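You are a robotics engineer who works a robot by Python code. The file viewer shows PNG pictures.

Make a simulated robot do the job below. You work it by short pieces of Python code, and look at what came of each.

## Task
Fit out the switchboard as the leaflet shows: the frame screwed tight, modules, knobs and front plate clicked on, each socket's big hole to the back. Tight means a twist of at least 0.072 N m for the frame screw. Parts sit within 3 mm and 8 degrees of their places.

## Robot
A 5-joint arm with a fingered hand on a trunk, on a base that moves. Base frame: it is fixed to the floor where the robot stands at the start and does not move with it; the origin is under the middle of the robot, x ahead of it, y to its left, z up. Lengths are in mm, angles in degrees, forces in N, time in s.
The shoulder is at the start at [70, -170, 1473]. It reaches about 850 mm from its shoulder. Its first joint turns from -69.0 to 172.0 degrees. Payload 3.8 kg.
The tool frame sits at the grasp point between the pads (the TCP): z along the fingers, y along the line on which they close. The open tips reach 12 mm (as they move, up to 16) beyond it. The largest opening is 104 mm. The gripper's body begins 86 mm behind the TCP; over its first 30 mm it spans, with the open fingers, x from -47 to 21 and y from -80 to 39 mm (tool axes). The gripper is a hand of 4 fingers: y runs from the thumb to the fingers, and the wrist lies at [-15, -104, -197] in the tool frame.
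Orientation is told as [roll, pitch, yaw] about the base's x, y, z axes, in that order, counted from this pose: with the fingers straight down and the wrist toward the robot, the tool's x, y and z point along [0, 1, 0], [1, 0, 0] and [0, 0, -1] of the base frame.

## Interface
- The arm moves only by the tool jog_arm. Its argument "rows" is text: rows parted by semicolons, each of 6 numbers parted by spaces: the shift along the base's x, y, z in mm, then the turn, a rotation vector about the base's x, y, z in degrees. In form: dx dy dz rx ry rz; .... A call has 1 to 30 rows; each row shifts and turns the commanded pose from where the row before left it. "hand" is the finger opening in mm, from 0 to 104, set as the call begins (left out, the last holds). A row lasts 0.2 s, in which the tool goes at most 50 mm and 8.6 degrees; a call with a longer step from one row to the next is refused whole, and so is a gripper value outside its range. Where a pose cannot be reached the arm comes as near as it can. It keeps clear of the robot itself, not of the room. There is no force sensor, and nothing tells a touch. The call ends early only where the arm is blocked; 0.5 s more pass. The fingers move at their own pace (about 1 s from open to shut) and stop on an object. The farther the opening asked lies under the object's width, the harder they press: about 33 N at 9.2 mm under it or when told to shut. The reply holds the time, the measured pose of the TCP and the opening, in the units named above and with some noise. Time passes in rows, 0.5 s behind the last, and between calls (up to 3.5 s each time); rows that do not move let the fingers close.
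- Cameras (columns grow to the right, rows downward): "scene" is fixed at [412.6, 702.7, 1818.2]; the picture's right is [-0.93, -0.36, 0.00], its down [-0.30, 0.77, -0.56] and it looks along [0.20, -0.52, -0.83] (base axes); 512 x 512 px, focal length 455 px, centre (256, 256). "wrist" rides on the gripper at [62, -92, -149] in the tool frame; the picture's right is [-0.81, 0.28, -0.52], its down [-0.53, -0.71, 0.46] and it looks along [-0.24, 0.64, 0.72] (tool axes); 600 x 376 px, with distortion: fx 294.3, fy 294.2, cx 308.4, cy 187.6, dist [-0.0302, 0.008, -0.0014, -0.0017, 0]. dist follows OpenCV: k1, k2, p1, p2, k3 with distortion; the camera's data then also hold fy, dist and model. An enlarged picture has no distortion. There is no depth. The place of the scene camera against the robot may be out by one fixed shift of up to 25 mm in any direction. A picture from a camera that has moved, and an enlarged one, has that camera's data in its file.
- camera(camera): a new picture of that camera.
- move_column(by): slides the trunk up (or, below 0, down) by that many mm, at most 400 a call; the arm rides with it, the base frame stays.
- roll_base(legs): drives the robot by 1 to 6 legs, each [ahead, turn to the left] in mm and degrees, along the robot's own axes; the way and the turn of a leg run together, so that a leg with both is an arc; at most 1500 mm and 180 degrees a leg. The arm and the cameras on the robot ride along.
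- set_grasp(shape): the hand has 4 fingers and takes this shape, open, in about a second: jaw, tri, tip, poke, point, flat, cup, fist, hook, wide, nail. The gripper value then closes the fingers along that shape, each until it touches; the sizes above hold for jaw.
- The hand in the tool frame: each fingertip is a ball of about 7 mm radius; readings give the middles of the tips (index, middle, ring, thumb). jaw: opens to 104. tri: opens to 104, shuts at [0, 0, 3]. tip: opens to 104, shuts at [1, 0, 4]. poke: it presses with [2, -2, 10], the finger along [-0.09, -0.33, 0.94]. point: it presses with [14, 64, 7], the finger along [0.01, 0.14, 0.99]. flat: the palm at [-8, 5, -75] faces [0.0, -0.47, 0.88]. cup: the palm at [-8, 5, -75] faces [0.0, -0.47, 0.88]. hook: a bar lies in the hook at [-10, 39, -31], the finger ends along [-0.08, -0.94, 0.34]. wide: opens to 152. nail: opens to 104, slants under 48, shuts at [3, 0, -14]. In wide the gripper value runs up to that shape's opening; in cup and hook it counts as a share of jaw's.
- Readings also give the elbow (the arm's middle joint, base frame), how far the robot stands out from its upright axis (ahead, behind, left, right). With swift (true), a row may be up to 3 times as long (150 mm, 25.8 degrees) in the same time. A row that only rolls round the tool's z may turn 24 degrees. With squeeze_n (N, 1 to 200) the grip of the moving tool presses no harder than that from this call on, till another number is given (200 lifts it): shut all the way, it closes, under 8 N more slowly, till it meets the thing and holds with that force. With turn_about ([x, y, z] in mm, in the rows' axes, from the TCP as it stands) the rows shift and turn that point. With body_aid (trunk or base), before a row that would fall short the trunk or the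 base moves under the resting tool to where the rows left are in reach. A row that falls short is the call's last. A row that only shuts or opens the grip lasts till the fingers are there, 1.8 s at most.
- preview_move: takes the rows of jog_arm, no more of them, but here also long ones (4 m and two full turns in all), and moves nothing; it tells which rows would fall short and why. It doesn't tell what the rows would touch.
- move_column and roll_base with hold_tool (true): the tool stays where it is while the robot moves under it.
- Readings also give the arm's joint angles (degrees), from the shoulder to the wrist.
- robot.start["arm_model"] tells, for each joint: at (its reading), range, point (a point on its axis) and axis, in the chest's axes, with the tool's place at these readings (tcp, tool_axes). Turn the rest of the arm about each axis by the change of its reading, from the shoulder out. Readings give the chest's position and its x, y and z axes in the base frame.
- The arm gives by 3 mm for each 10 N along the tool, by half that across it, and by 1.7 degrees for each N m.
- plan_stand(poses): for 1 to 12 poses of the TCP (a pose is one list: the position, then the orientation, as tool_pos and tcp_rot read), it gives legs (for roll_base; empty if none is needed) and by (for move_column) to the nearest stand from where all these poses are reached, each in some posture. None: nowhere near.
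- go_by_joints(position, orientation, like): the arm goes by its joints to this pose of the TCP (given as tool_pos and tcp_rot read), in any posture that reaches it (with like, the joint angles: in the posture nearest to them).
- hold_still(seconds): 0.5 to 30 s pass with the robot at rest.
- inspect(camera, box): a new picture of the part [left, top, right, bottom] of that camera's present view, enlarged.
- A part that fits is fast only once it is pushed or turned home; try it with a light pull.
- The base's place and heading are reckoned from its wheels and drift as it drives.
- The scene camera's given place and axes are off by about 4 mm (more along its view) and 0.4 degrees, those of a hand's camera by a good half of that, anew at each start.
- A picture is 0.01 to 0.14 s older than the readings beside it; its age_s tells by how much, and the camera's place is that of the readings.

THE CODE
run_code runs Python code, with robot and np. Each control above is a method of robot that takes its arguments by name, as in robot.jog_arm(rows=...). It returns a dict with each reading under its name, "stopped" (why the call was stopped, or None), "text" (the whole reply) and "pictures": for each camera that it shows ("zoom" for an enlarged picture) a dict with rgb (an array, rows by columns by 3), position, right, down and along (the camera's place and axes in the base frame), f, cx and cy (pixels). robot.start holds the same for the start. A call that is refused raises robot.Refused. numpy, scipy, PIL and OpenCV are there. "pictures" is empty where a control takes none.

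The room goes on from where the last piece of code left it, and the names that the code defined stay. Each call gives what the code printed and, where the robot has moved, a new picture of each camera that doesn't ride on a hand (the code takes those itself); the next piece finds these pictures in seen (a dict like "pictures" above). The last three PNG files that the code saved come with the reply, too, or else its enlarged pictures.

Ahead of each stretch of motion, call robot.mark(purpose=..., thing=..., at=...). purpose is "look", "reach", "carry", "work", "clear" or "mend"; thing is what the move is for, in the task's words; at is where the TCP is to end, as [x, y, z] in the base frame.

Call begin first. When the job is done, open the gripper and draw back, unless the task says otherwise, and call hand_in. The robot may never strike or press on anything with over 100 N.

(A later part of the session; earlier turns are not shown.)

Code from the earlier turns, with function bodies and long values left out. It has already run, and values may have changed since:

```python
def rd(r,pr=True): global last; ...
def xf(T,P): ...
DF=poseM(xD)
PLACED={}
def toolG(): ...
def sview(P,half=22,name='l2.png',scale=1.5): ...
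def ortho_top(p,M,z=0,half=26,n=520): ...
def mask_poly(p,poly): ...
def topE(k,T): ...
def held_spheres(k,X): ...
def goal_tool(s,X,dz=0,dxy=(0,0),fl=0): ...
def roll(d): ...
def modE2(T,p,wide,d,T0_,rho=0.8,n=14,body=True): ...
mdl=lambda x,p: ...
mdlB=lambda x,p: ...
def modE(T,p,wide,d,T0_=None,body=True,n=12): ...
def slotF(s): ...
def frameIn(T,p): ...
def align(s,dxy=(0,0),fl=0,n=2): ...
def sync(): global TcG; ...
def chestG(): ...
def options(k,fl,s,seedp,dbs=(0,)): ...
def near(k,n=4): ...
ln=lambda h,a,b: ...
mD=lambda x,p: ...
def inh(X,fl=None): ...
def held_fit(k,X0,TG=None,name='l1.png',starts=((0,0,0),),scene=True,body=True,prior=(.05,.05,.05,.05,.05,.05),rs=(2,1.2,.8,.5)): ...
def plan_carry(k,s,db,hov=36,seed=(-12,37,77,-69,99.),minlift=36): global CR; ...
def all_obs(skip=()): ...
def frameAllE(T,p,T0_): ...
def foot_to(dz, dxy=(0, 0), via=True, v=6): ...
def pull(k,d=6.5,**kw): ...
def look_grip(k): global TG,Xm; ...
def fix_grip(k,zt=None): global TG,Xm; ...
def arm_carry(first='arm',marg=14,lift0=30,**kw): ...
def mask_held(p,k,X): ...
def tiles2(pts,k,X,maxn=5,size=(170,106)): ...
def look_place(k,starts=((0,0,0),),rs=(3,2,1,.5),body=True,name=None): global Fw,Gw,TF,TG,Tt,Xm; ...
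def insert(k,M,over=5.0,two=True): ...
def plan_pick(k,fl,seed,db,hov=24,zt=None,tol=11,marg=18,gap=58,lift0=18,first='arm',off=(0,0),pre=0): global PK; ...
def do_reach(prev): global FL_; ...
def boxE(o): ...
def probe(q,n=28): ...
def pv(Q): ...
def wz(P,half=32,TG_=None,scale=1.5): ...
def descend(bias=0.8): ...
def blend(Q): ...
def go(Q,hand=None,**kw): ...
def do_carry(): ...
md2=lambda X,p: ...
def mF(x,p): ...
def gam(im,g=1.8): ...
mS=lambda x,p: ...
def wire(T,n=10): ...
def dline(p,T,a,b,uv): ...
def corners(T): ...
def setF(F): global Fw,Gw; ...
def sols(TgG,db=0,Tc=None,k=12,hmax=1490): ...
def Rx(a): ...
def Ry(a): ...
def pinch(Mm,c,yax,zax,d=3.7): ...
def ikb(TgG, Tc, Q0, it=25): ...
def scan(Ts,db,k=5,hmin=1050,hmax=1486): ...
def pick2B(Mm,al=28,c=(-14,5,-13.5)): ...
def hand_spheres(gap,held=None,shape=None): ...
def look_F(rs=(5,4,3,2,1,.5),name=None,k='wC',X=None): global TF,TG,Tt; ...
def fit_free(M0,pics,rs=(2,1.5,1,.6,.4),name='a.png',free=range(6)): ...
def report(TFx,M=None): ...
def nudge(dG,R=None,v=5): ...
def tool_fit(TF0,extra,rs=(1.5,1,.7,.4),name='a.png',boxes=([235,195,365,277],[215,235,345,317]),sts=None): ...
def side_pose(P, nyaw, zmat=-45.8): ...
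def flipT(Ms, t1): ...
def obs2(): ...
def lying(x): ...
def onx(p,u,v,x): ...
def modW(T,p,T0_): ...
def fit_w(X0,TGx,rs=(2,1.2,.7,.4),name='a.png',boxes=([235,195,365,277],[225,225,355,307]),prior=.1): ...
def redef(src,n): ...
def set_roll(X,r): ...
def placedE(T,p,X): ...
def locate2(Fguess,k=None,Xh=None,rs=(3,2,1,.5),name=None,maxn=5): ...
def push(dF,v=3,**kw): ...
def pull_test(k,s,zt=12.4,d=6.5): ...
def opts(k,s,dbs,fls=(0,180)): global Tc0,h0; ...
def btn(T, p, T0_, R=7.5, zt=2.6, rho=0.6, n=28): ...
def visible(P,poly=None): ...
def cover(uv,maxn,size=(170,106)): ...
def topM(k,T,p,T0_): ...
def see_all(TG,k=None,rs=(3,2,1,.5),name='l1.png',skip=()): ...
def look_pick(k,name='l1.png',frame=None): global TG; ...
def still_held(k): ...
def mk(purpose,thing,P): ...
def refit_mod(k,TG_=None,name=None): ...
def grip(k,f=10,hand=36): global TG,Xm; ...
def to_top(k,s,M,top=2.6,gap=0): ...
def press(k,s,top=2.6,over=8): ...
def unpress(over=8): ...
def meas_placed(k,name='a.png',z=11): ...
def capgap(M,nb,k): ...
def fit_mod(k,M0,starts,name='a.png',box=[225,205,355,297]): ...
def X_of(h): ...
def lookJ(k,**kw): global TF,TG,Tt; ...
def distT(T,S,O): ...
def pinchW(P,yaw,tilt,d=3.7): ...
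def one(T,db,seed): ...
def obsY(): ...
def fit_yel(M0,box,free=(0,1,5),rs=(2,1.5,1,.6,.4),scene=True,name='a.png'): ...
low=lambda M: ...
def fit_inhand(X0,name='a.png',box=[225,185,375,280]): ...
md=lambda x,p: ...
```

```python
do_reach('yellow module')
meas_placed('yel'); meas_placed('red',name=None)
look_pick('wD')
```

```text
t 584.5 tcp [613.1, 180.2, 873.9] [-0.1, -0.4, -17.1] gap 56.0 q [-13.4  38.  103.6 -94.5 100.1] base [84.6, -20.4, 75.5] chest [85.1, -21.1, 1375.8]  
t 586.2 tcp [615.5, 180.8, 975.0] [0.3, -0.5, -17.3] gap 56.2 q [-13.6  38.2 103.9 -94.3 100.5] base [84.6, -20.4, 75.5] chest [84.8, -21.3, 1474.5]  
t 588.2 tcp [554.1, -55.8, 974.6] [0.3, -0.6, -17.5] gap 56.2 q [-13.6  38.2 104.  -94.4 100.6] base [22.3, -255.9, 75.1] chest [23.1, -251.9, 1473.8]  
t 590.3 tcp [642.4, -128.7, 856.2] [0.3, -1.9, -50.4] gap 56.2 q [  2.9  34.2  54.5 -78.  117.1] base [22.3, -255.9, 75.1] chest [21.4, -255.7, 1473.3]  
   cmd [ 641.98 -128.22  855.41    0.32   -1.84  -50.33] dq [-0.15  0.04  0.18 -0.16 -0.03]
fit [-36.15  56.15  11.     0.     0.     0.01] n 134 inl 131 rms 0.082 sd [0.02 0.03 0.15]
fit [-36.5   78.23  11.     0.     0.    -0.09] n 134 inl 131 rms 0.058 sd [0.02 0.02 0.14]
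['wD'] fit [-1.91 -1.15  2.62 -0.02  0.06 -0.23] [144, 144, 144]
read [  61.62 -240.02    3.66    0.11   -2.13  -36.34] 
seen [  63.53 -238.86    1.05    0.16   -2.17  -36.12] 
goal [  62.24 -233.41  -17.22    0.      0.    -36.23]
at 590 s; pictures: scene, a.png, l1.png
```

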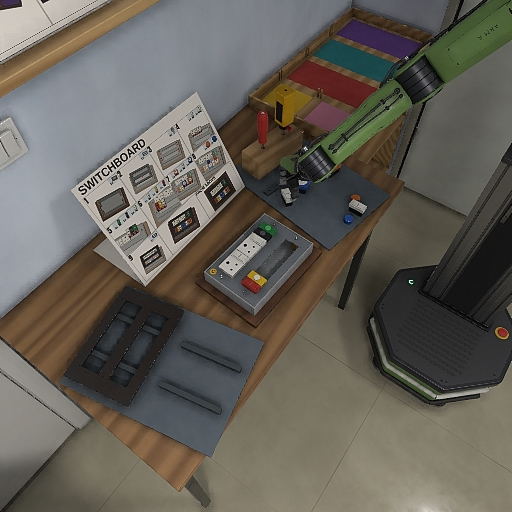

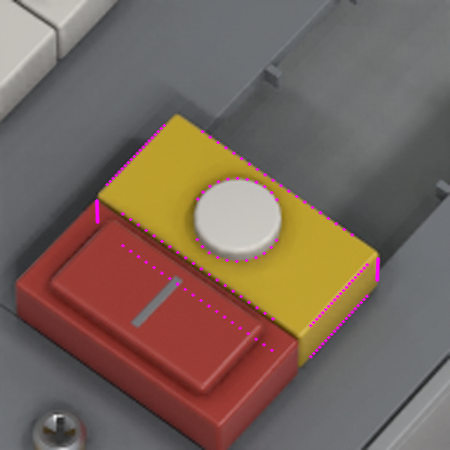

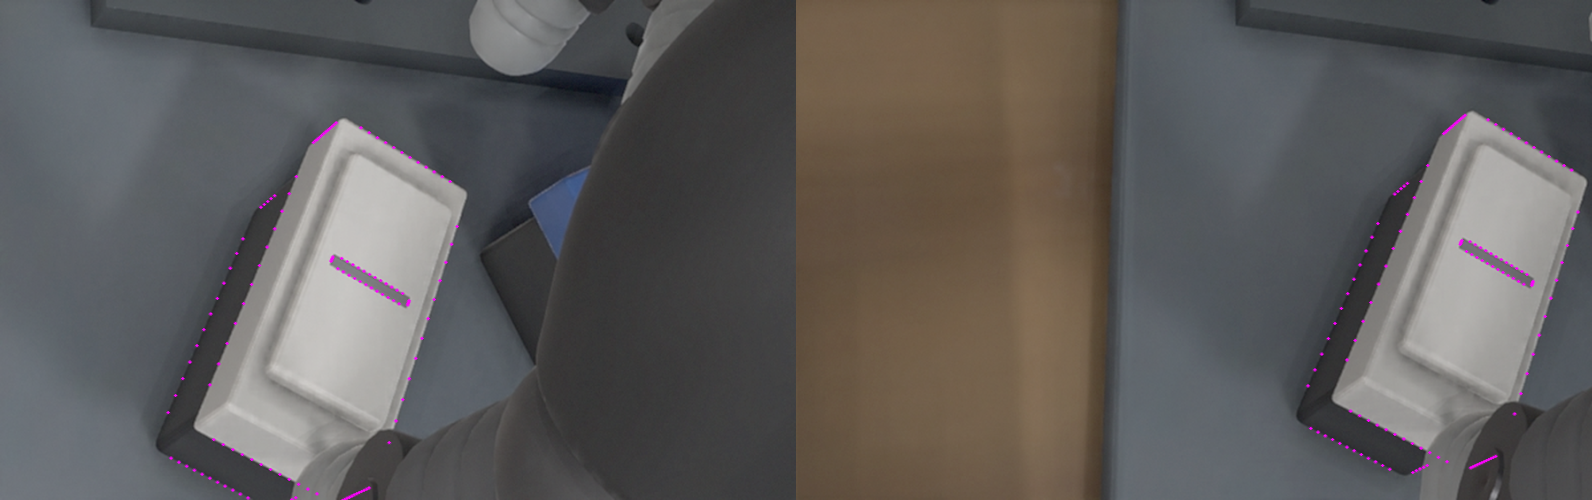

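```python
descend(0.0); look_grip('wD')
```

```text
end [  62.24 -233.39  -17.24    0.01   -0.1   -36.22]
t 591.4 tcp [642.5, -122.4, 836.5] [0.2, 0.2, -50.4] gap 56.2 q [  6.3  32.9  46.9 -72.3 115.9] base [22.3, -255.9, 75.1] chest [21.3, -255.6, 1473.3]  
   cmd [ 641.74 -123.47  837.43    0.06    0.12  -50.4 ] dq [-0.07 -0.05 -0.09  0.33  0.04]
['wD'] fit [-1.72 -1.69  2.36  0.01 -0.   -0.19] [123, 122, 121]
read [  60.42 -235.02  -15.19    0.1    -0.1   -36.41] 
seen [  62.13 -233.33  -17.56    0.09   -0.1   -36.22] 
goal [  62.24 -233.41  -17.22    0.      0.    -36.23]
n 89 sd [0.11 0.07 0.18 0.04 0.04 0.1 ]
by neighbours [ 0.14  0.    1.94 -0.09  0.1  -0.01] own [-0.01  0.05  2.13 -0.1   0.1  -0.08]
at 591 s; pictures: scene, l1.png
```

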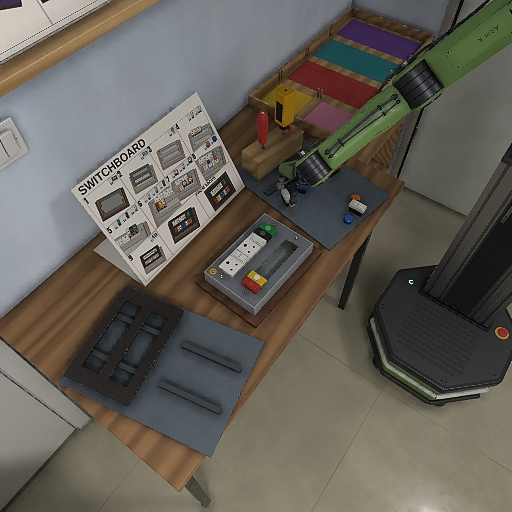

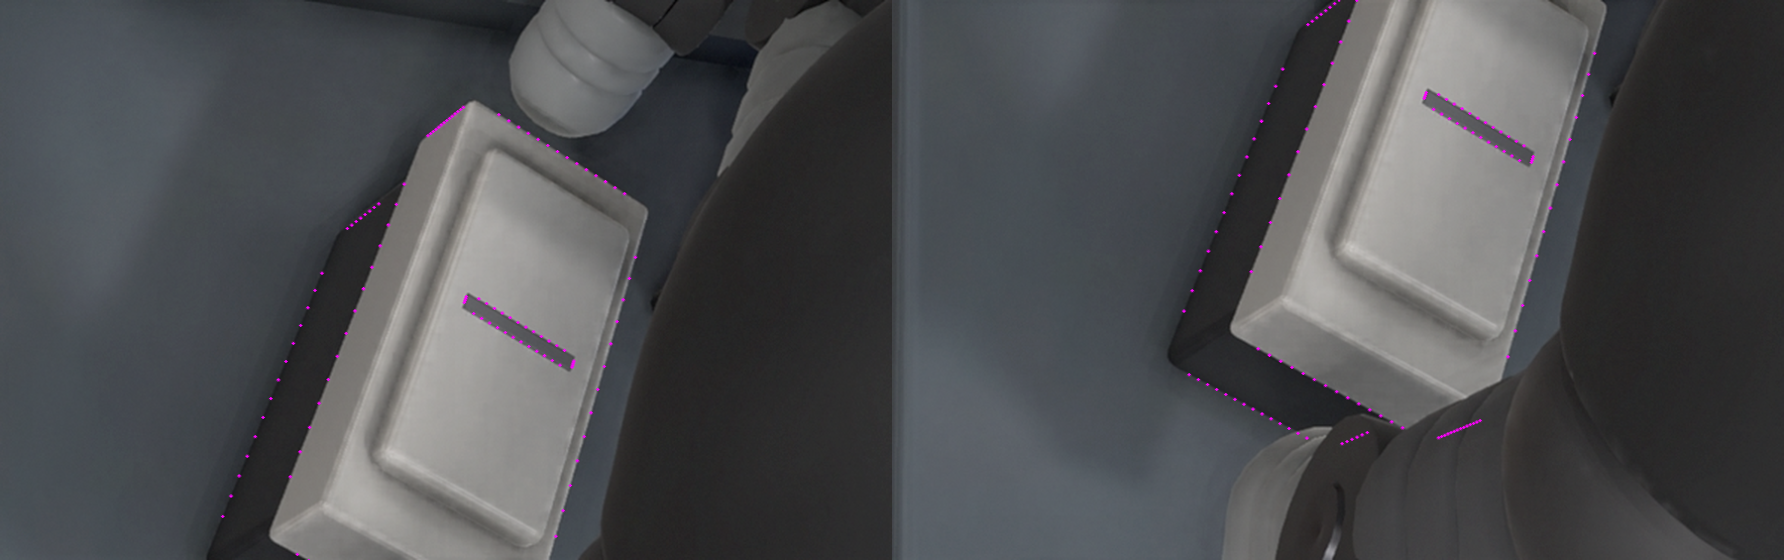

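```python
src='''def grip2(k,zin=1.9,f=5,hand=36):
    global Xm,TG
    sync(); h=inh(Xm); d=np.array([h[0],h[1],h[2]-zin]); mv=np.linalg.norm(d)>.9; A=TcG@fk(qc); B=A.copy(); B[:3,3]+=(TG@Xm)[:3,:3]@Rz(FL_)@d*mv; Qd=lineG(TcG,[B],qc,step=.5,rad=1) if mv else np.array([qc,qc]); M0=TG@Xm
    run_path(np.array([Qd[0],Qd[-1]]),extra=2,hand=hand,squeeze_n=f); print(last['fingertips']); TG=B
    Xm=held_fit(k,np.linalg.inv(TG)@M0,None,starts=ST[:5],scene=False,prior=(.05,.05,.5,1,1,.05),rs=(1.2,.8,.6,.4)); print('in hand',inh(Xm),p6(TG@Xm))
'''
redef(src,'grip2'); grip2('wD')
plan_carry('wD','F3',200,hov=42,minlift=40,seed=(-11,38,102,-94,99.))
arm_carry('arm',marg=20,lift0=44)
```

```text
t 593.0 tcp [642.7, -122.1, 837.0] [0.2, 0.2, -50.4] gap 39.2 q [  6.3  32.9  47.  -72.4 115.9] base [22.3, -255.9, 75.1] chest [21.3, -255.8, 1473.3]  
   cmd [ 641.49 -123.66  836.44    0.17    0.22  -50.29] dq [ 0.   0.   0.1 -0.1  0. ]
[[0.0, 24.5, 4.1], [-8.3, -3.9, -54.1], [-25.8, -7.3, -62.2], [-0.1, -30.1, 3.0]]
n 98 sd [0.11 0.07 0.18 0.21 0.18 0.1 ]
in hand [-2.15 -0.17  1.94 -0.36 -0.26  0.4 ] [  59.72 -231.78  -15.62   -0.27   -0.36  -35.82]
lift 12.0 then -103.3 h place 1361 [ -9.  38. 105. -99.  98.] [-38.42  30.8   50.84   0.22  -1.1   -3.59]
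[  2.  35.  58. -81. 117.] [  62. -233.   26.] [  0.4  -2.8 -36. ]
[ -0.  35.  64. -83. 115.] [  53. -227.   37.] [  0.1  -2.7 -32.1]
[ -2.  36.  70. -85. 113.] [  43. -220.   49.] [ -0.2  -2.5 -28.3]
[ -4.  36.  76. -87. 111.] [  31. -214.   63.] [ -0.4  -2.4 -24.5]
[ -6.  37.  82. -90. 109.] [  19. -206.   79.] [ -0.5  -2.2 -20.6]
[ -7.  37.  88. -92. 107.] [   5. -197.   96.] [ -0.6  -1.9 -16.6]
[ -8.  37.  94. -95. 104.] [ -10. -188.  115.] [ -0.5  -1.6 -12.5]
[ -9.  38.  99. -97. 101.] [ -26. -179.  134.] [-0.3 -1.3 -8.1]
[ -9.  38. 105. -99.  98.] [ -42. -169.  155.] [ 0.2 -1.1 -3.6]
[ -9.  38. 105. -99.  98.] [ -42. -169.  155.] [ 0.2 -1.1 -3.6]
{'blu': 28}
roll {}
at 593 s; pictures: scene, l1.png
```

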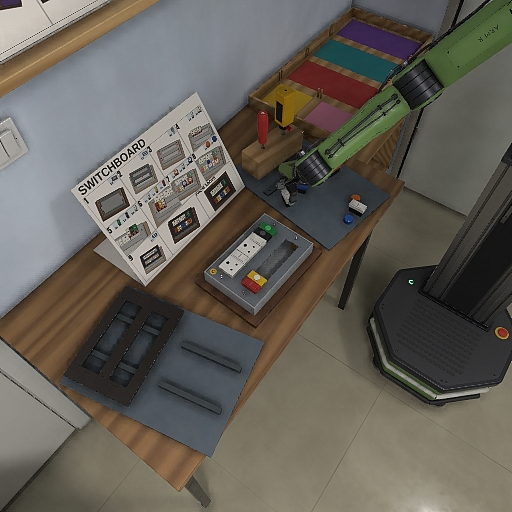

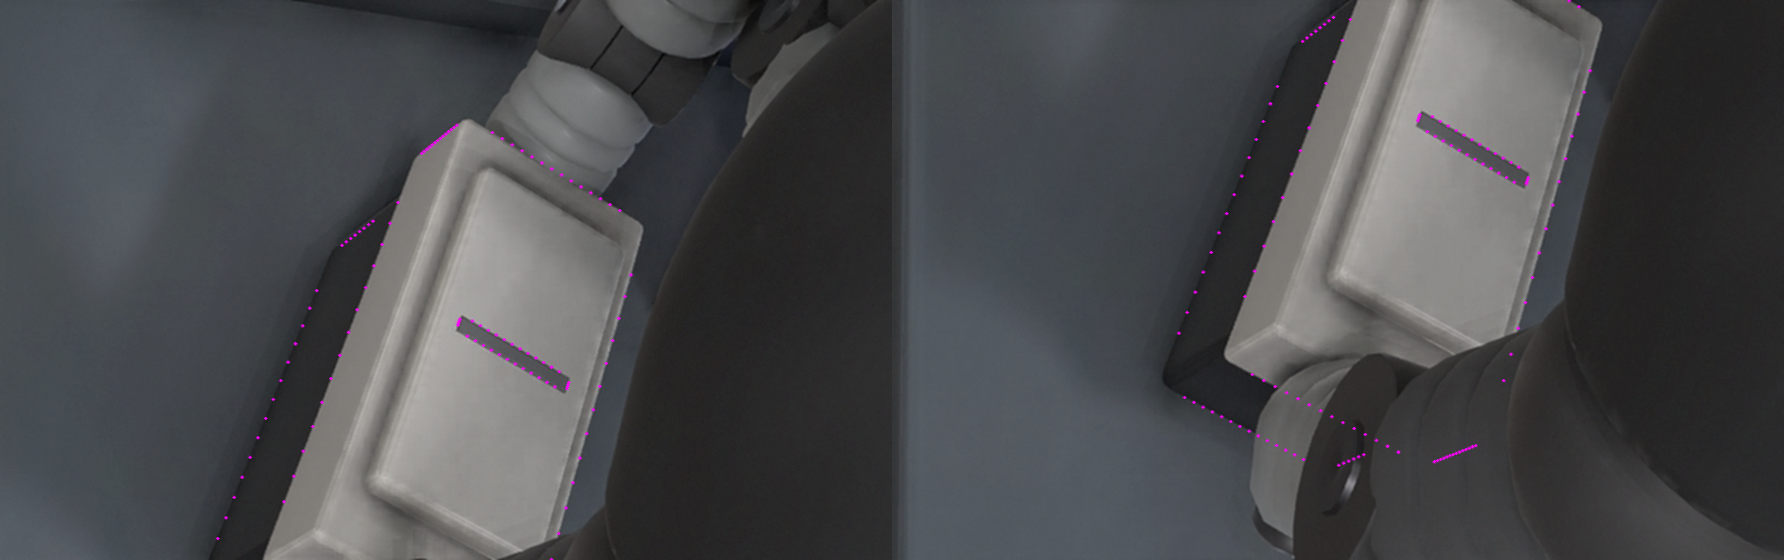

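```python
do_carry(); M=look_arrive('wD')
```

```text
t 593.9 tcp [643.2, -123.4, 849.1] [0.3, 0.1, -50.4] gap 39.2 q [  6.1  33.   47.5 -72.6 116. ] base [22.3, -255.9, 75.1] chest [21.7, -254.7, 1484.9]  
n 92 sd [0.09 0.06 0.15 0.2  0.17 0.1 ]
held [-0.03  0.01 -0.04 -0.19 -0.14  0.03]
t 596.7 tcp [558.8, -37.0, 1010.8] [0.1, -1.1, -17.7] gap 39.2 q [ -9.2  38.2 104.8 -99.1  97.8] base [22.3, -255.9, 75.1] chest [21.5, -254.7, 1484.9]  
   cmd [ 556.6   -35.48 1009.59    0.46   -0.87  -17.67] dq [ 0.16  0.09 -0.11 -0.36 -0.27]
n 105 sd [0.09 0.06 0.15 0.2  0.15 0.1 ]
held [-0.04  0.6  -0.16  0.2  -0.09 -1.32]
t 598.9 tcp [609.0, 156.7, 1009.6] [0.3, -0.8, -17.6] gap 38.8 q [ -9.2  38.2 104.7 -98.9  97.9] base [75.3, -63.0, 75.3] chest [73.7, -64.1, 1485.7]  
t 600.6 tcp [609.7, 157.6, 906.9] [0.3, -0.9, -17.6] gap 38.8 q [ -9.1  38.2 104.8 -99.1  97.9] base [75.3, -63.0, 75.3] chest [74.0, -62.5, 1381.7]  
n 105 sd [0.1  0.07 0.17 0.22 0.19 0.1 ]
frame fit [ 2.19 -1.23 -0.05 -0.13 -0.13 -0.18] inl [243, 240, 237]
joint [ 0.06  0.02 -0.03 -0.01  0.05 -0.01  0.07 -0.06 -0.11  0.32 -0.06  0.01] n 454 sd [0.04 0.02 0.04 0.02 0.03 0.01 0.08 0.06 0.13 0.18 0.14 0.09]
TF [-34.63  34.97  52.55   0.2   -1.07  -0.44] in hand [-1.86  0.06 -1.1   0.35  0.93 -0.55] 
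module [-37.17  35.05  51.4    0.56  -0.14  -0.98] foot [-37.09  35.34  21.41] slot [-36.    33.75]
at 601 s; pictures: scene, l1.png, a.png
```

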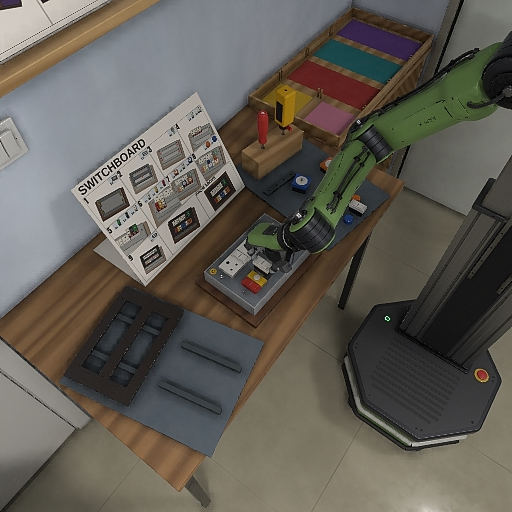

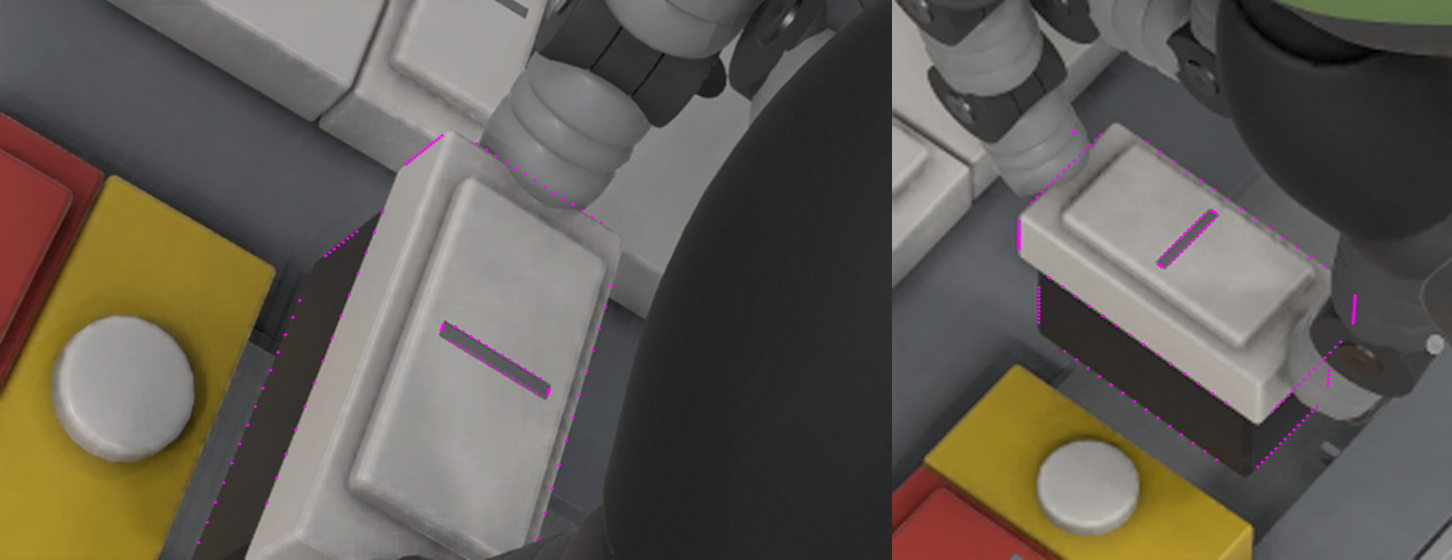

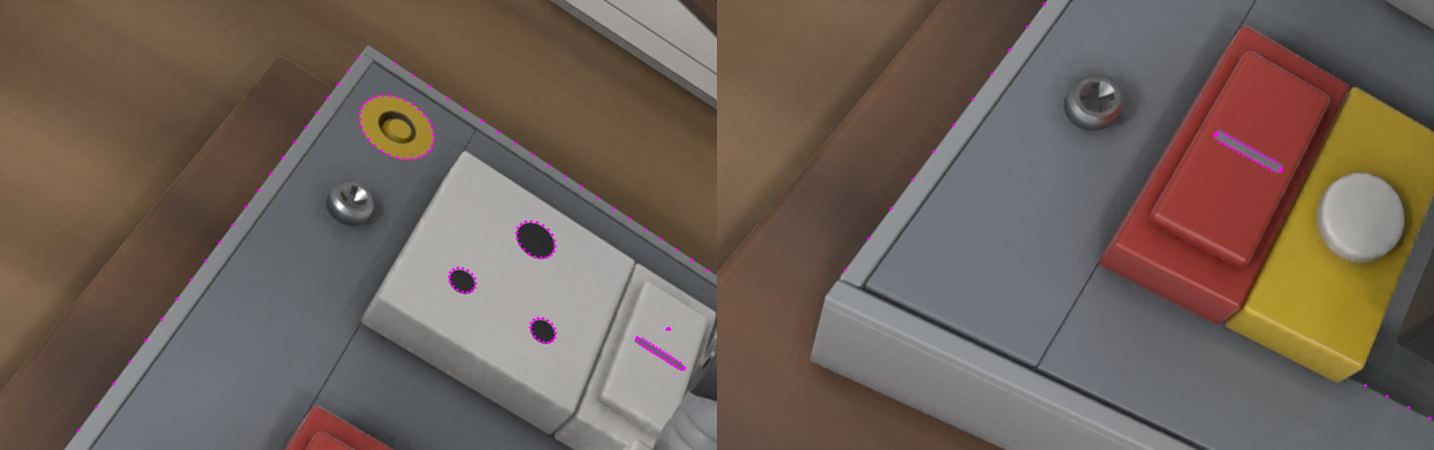

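```python
print(last['fingertips'])
foot_to(21.5,(-.1,-.3),lean=0.8,yaw=0.0)
M=lookJ('wD',body=False,pX=(1,1,1,4,1,.1)); print(capgap(M,'yel','wD'),last['fingertips'])
```

```text
[[0.0, 24.5, 4.1], [-8.0, -3.3, -57.2], [-25.1, -4.2, -64.1], [1.3, -30.2, 3.3]]
end module [-35.68  32.99  32.49   0.88   0.81   0.02]
t 602.1 tcp [610.2, 154.7, 887.6] [0.4, 0.1, -16.7] gap 38.7 q [ -9.9  37.3 101.9 -94.8  97.6] base [75.3, -63.0, 75.3] chest [74.3, -62.4, 1381.7]  
   cmd [610.72 156.2  888.68   0.58  -0.07 -16.63] dq [ 0.15 -0.14 -0.26 -0.08 -0.21]
frame fit [-1.09 -0.25 -0.37 -0.05 -0.22 -0.01] inl [206, 205, 205]
joint [-0.04  0.1  -0.24 -0.1  -0.16 -0.03 -0.38  0.41  0.37  0.02  0.14 -0.61] n 440 sd [0.04 0.02 0.04 0.02 0.03 0.02 0.09 0.06 0.14 0.13 0.13 0.08]
TF [-33.04  32.29  32.3    0.26   0.09   0.39] in hand [-2.23  0.48 -0.72  0.36  1.07 -1.16] 
module [-35.98  32.75  31.59   0.62   1.17  -0.76] foot [-36.59  33.08   1.6 ] slot [-36.    33.75]
[1.08 1.68] [[0.0, 24.5, 4.1], [-8.0, -3.3, -57.2], [-25.1, -4.2, -64.1], [1.3, -30.2, 3.3]]
at 602 s; pictures: scene, l1.png, a.png
```

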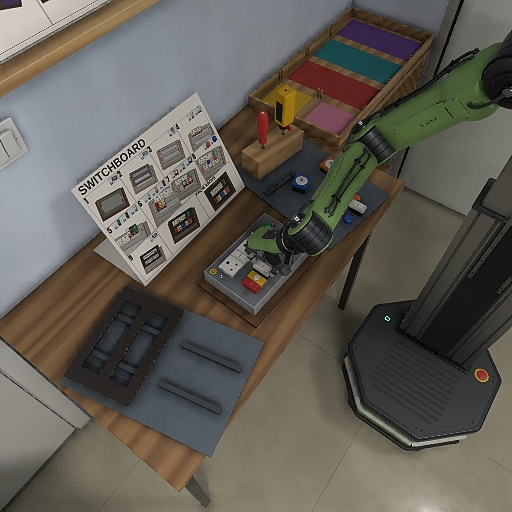

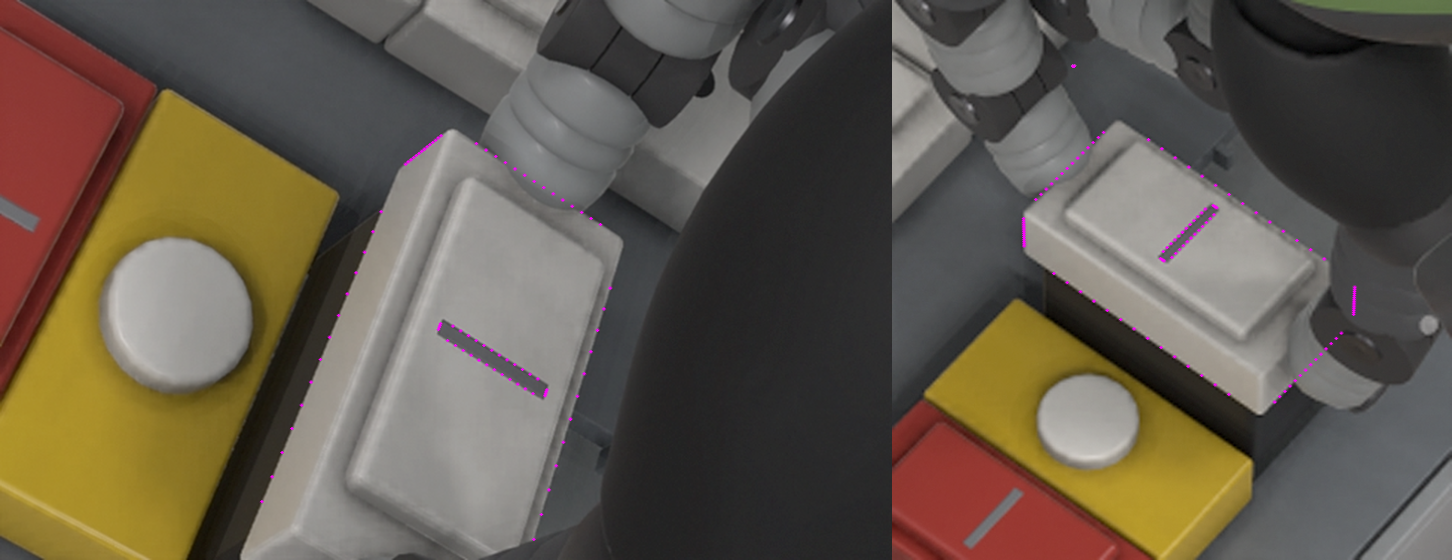

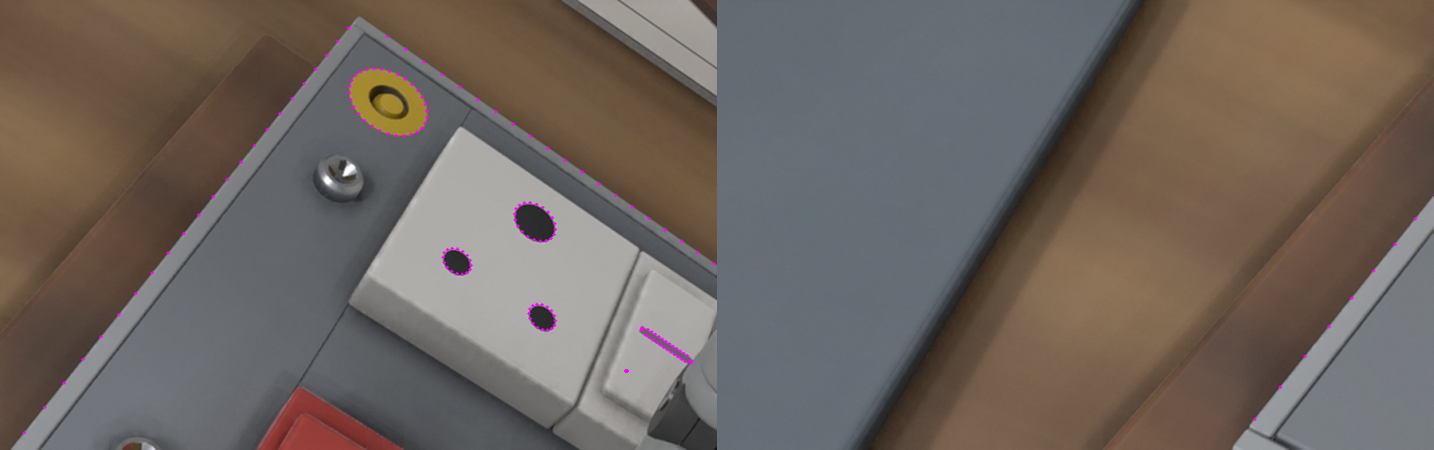

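```python
foot_to(13.5,(0,-.15),lean=0.8,yaw=0.0,v=4)
M=lookJ('wD',body=False,pX=(1,1,1,4,1,.1)); print(capgap(M,'yel','wD'),last['fingertips'])
```

```text
end module [-35.2   33.11  24.49   0.93   1.52   0.03]
t 602.9 tcp [611.2, 154.5, 880.7] [0.7, 0.3, -15.9] gap 38.4 q [-10.3  37.1 101.  -92.8  97.5] base [75.3, -63.0, 75.3] chest [74.1, -62.1, 1381.8]  
   cmd [611.26 156.31 880.7    0.64   0.36 -15.9 ] dq [-0.06  0.03  0.17 -0.11  0.16]
frame fit [ 0.68  0.5  -0.32 -0.1   0.04 -0.08] inl [186, 183, 182]
joint [-0.1   0.05 -0.17 -0.07 -0.16  0.02  0.15 -0.54  0.24  1.17  0.4   0.75] n 404 sd [0.04 0.02 0.05 0.03 0.04 0.02 0.08 0.06 0.13 0.17 0.14 0.08]
TF [-32.63  32.77  26.25   0.65   0.15   1.2 ] in hand [-2.09 -0.06 -0.48  1.55  1.47 -0.4 ] 
module [-35.42  32.65  25.77   2.2    1.63   0.82] foot [-36.29  33.79  -4.19] slot [-36.    33.75]
[1.51 0.87] [[0.0, 24.5, 4.1], [-8.0, -3.3, -57.2], [-25.1, -4.2, -64.1], [-0.3, -30.0, 2.8]]
at 603 s; pictures: scene, l1.png, a.png
```

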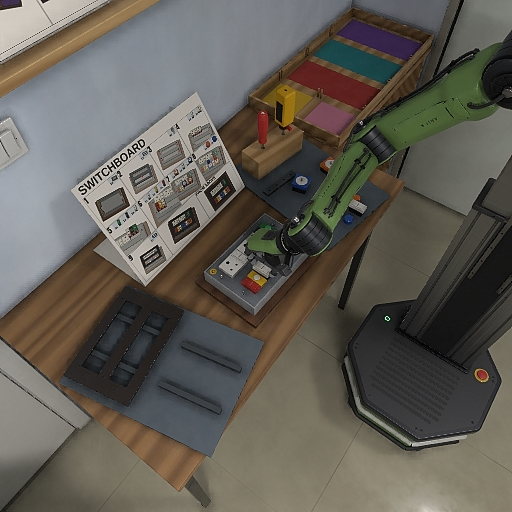

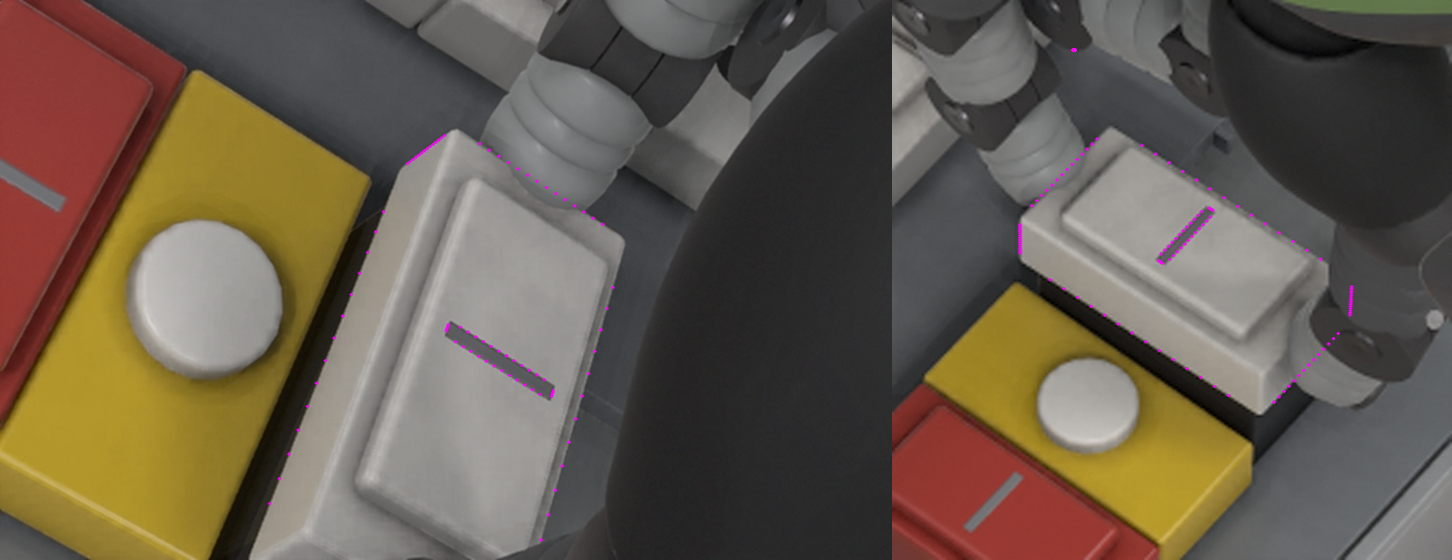

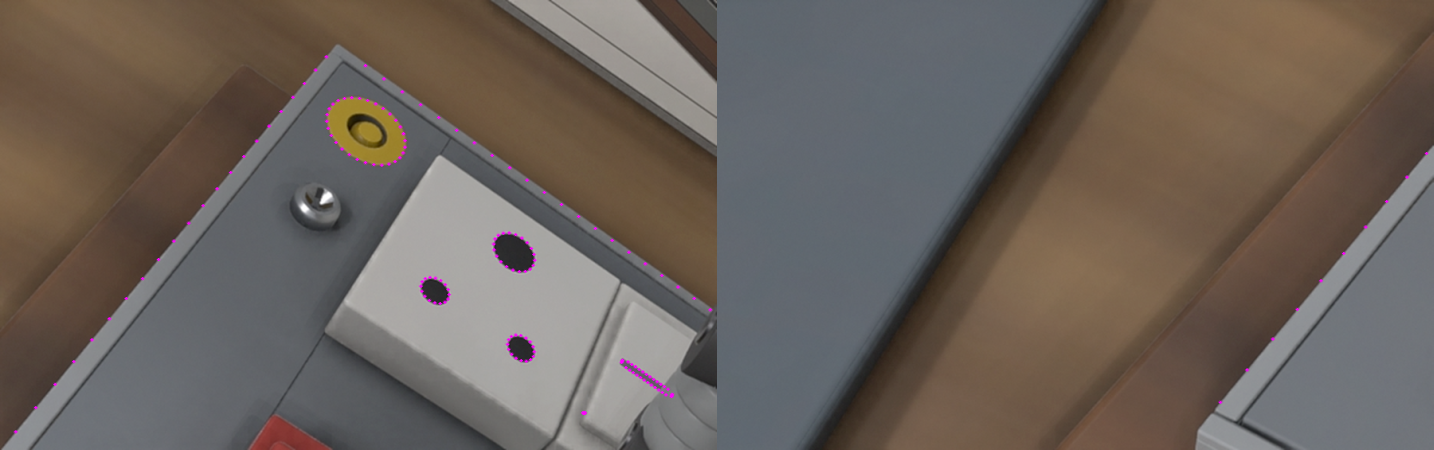

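```python
mk('work','white switch',xf(DF,[-33,33,16]))
push([-.3,0,-10],v=4,hand=28,squeeze_n=7)
M=lookJ('wD',body=False); print(capgap(M,'yel','wD'),last['fingertips'])
```

```text
t 604.0 tcp [611.9, 155.7, 872.5] [1.1, 1.1, -15.9] gap 38.0 q [-10.   36.4  99.2 -90.9  97.3] base [75.3, -63.0, 75.3] chest [73.5, -62.7, 1381.8]  
   cmd [610.43 155.86 871.7    0.82   1.01 -15.94] dq [ 0.18 -0.01 -0.04  0.08 -0.03]
frame fit [-0.59 -0.73  1.44 -0.14 -0.39  0.08] inl [216, 215, 213, 212, 206, 202, 142]
joint [-0.16  0.04 -0.24 -0.11 -0.36  0.02  0.11 -0.26  0.16 -2.46 -1.22  0.2 ] n 394 sd [0.04 0.02 0.05 0.03 0.04 0.02 0.1  0.07 0.15 0.2  0.16 0.13]
TF [-33.01  33.8   17.47   0.92   0.85   1.23] in hand [-1.98 -0.33 -0.33 -0.91  0.25 -0.23] 
module [-35.69  33.42  17.17   0.01   1.1    1.01] foot [-36.26  33.41 -12.82] slot [-36.    33.75]
[1.22 0.44] [[-0.2, 24.3, 4.4], [-7.9, -2.0, -58.1], [-24.9, -3.6, -65.1], [-0.3, -30.0, 2.8]]
at 604 s; pictures: scene, l1.png, a.png
```

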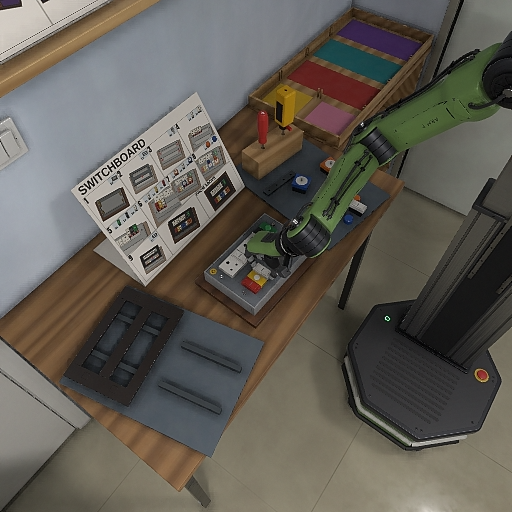

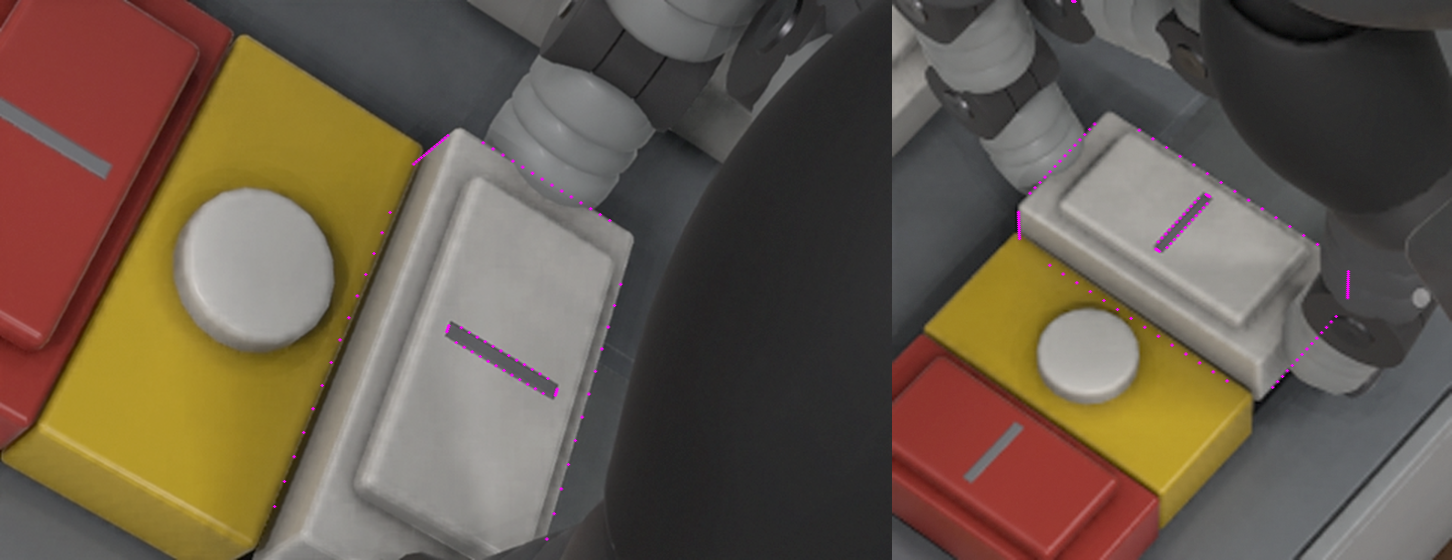

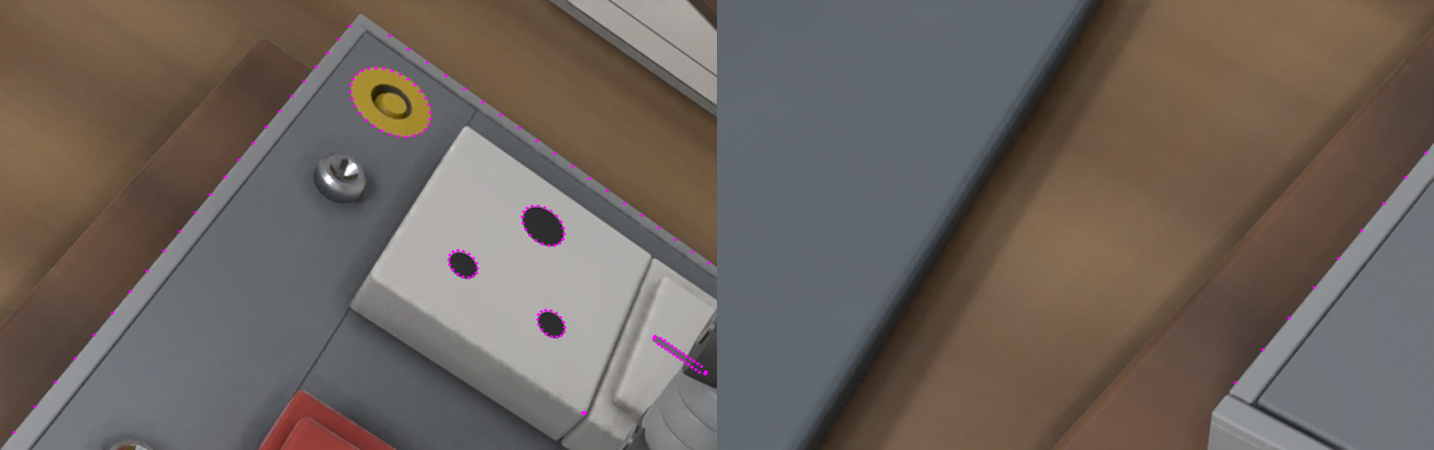

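```python
Mc=to_top('wD','F3',M,top=3)
```

```text
t 606.2 tcp [609.1, 155.9, 886.0] [0.2, 0.4, -16.7] gap 53.6 q [ -9.7  37.  101.9 -95.1  97.4] base [75.3, -63.0, 75.3] chest [74.2, -62.5, 1381.7]  
   cmd [608.91 157.88 888.67   0.08   0.27 -17.12] dq [-0.46  0.06  0.12  0.54  0.05]
t 608.5 tcp [609.1, 156.2, 886.2] [0.2, 0.4, -16.7] gap 0.0 q [ -9.6  37.  101.9 -95.1  97.4] base [75.3, -63.0, 75.3] chest [74.1, -62.4, 1381.8]  
frame fit [ 0.2   1.46 -1.    0.07  0.07  0.01] inl [219, 219, 215, 215, 207, 158, 133]
TF [-35.5   32.96  32.15   0.14   0.25   0.4 ]
[[0.9, 1.8, 5.2], [-7.7, -3.7, -46.7], [-25.3, -7.6, -55.7], [0.0, -9.1, 4.9]]
wD 148 [-35.78  33.6   17.47   0.26   1.13   0.95]
at 609 s; pictures: scene, a.png
```

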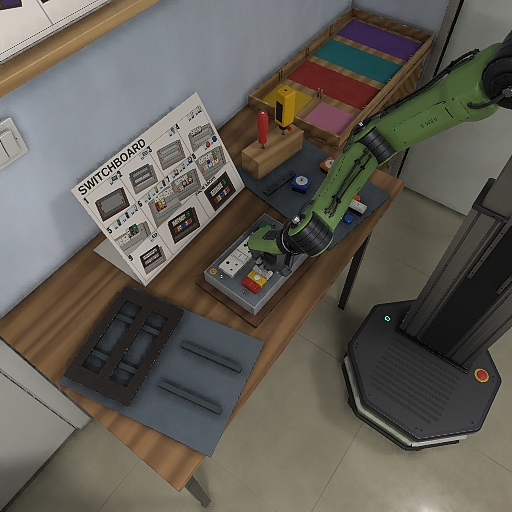

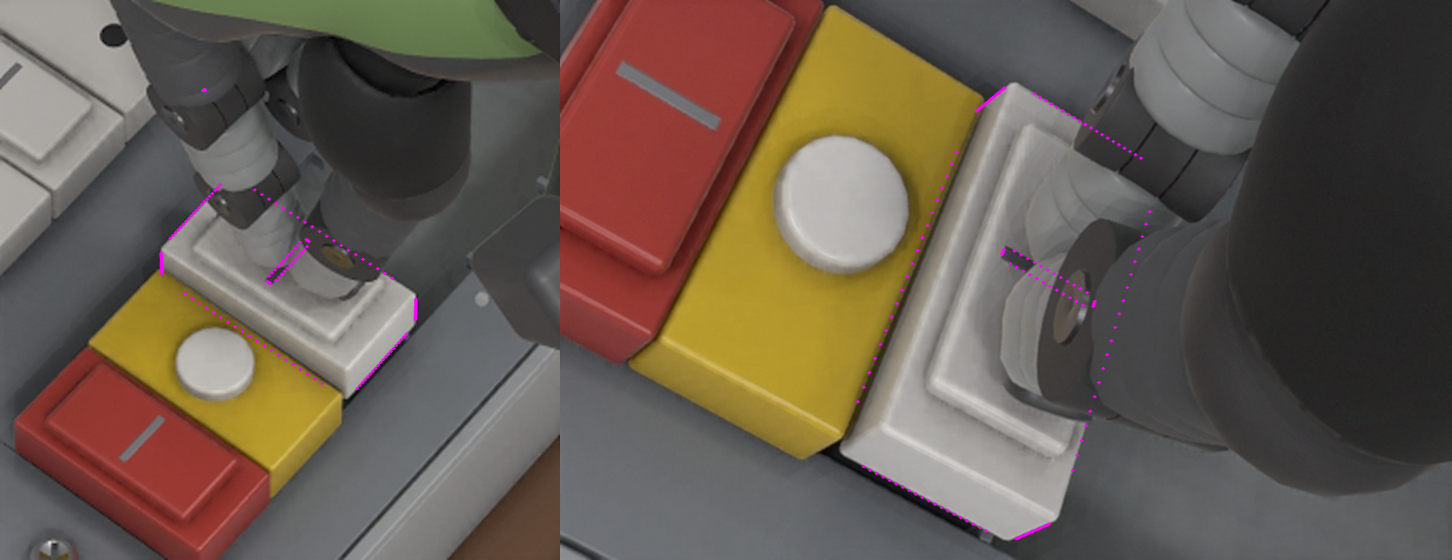

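```python
mk('work','white switch',xf(DF,[-33,33.5,23]))
Mp=press('wD','F3',top=3,over=7)
```

```text
t 610.4 tcp [610.3, 155.4, 879.6] [0.7, 0.6, -17.0] gap 0.0 q [ -9.4  36.6  99.6 -92.9  97.7] base [75.3, -63.0, 75.3] chest [72.2, -65.2, 1382.4]  
   cmd [611.41 152.23 875.46   0.4    0.68 -16.73] dq [ 0.42  0.08  0.44 -0.83  0.23]
frame fit [-0.46 -0.33  0.26  0.1   0.18  0.04] inl [272, 270, 270]
TF [-33.3   33.24  24.36   0.59   0.31   0.1 ]
[[4.3, 3.3, 3.7], [-7.8, -1.7, -59.3], [-25.4, -4.1, -65.8], [-1.3, -4.5, 2.0]]
wD 123 [-35.73  33.92  11.19  -0.7   -0.01  -0.15]
at 610 s; pictures: scene, a.png
```

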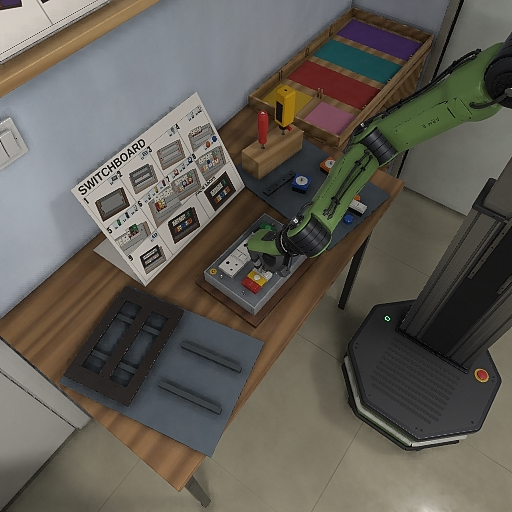

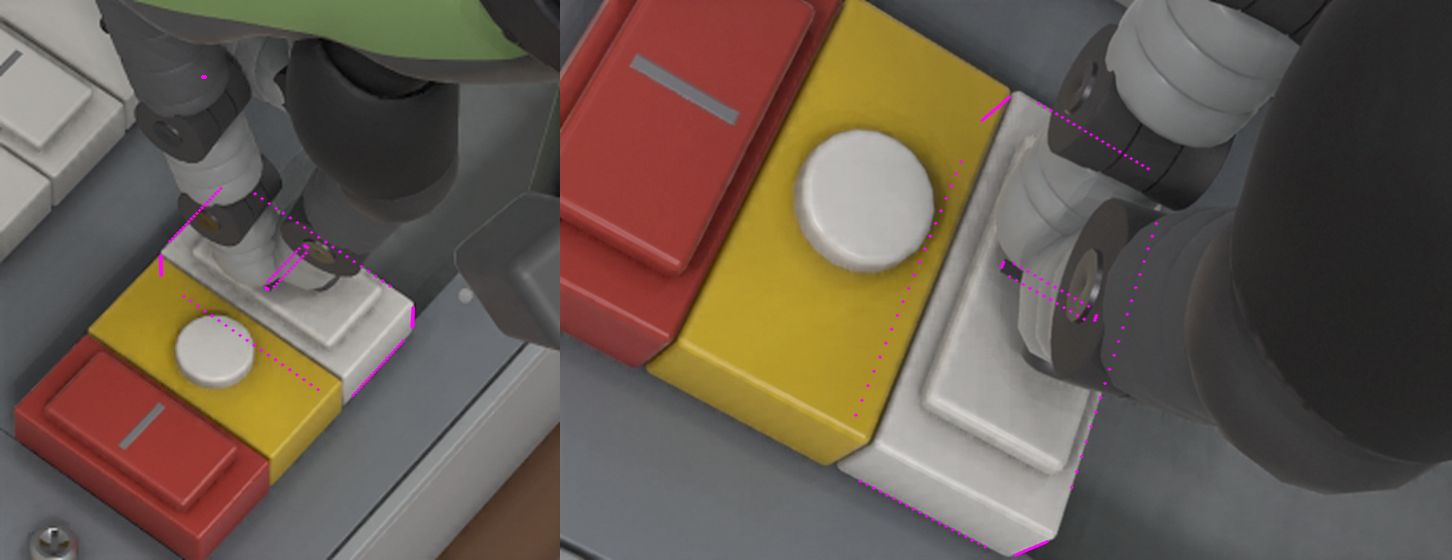

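```python
unpress(7)
Mp=pull_test('wD','F3')
```

```text
t 611.4 tcp [613.1, 154.1, 883.6] [0.2, 0.1, -17.1] gap 0.0 q [ -9.6  37.  100.7 -94.1  97.7] base [75.3, -63.0, 75.3] chest [74.2, -63.9, 1381.0]  
   cmd [612.14 158.1  886.85   0.52   0.21 -17.16] dq [-0.55 -0.03 -0.42  0.72  0.16]
frame fit [ 1.7  -0.72  1.09 -0.05  0.04  0.02] inl [223, 221, 218]
TF [-31.47  31.99  27.5    0.11   0.02   0.05]
t 614.0 tcp [609.9, 155.2, 868.0] [0.0, 1.7, -17.2] gap 52.4 q [ -8.9  35.6  97.9 -91.9  97. ] base [75.3, -63.0, 75.3] chest [74.5, -63.8, 1381.1]  
   cmd [609.08 156.76 867.4    0.29   1.65 -17.07] dq [ 0.16  0.02 -0.22 -0.15 -0.19]
frame fit [-1.61  1.29 -0.74  0.01  0.13  0.  ] inl [252, 247, 244, 242, 162, 148, 132]
TF [-34.99  33.81  12.65  -0.04   1.39   0.09]
t 615.1 tcp [609.9, 155.2, 868.4] [0.1, 1.6, -17.2] gap 39.5 q [ -8.9  35.6  98.  -91.9  97. ] base [75.3, -63.0, 75.3] chest [74.4, -63.8, 1381.2]  
[[-0.5, 27.5, 4.2], [-8.2, -3.5, -51.6], [-24.6, -7.2, -58.0], [-0.3, -27.8, 3.1]]
t 616.2 tcp [608.7, 155.6, 873.7] [0.1, 1.2, -17.1] gap 35.0 q [ -9.   36.   99.3 -93.2  97.1] base [75.3, -63.0, 75.3] chest [74.5, -64.0, 1381.2]  
   cmd [609.64 156.75 874.3    0.09   1.2  -17.1 ] dq [-0.02 -0.01  0.12 -0.09  0.01]
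[[1.0, 22.1, 3.4], [-7.9, -3.7, -54.6], [-24.9, -4.7, -63.0], [0.2, -23.4, 2.3]]
frame fit [ 1.07 -0.27 -0.45  0.06  0.08 -0.02] inl [210, 208, 206]
TF [-35.07  33.92  20.01  -0.01   0.95   0.07]
wD 160 [-35.66  33.77  11.03  -0.58  -0.07   0.02]
at 616 s; pictures: scene, a.png
```

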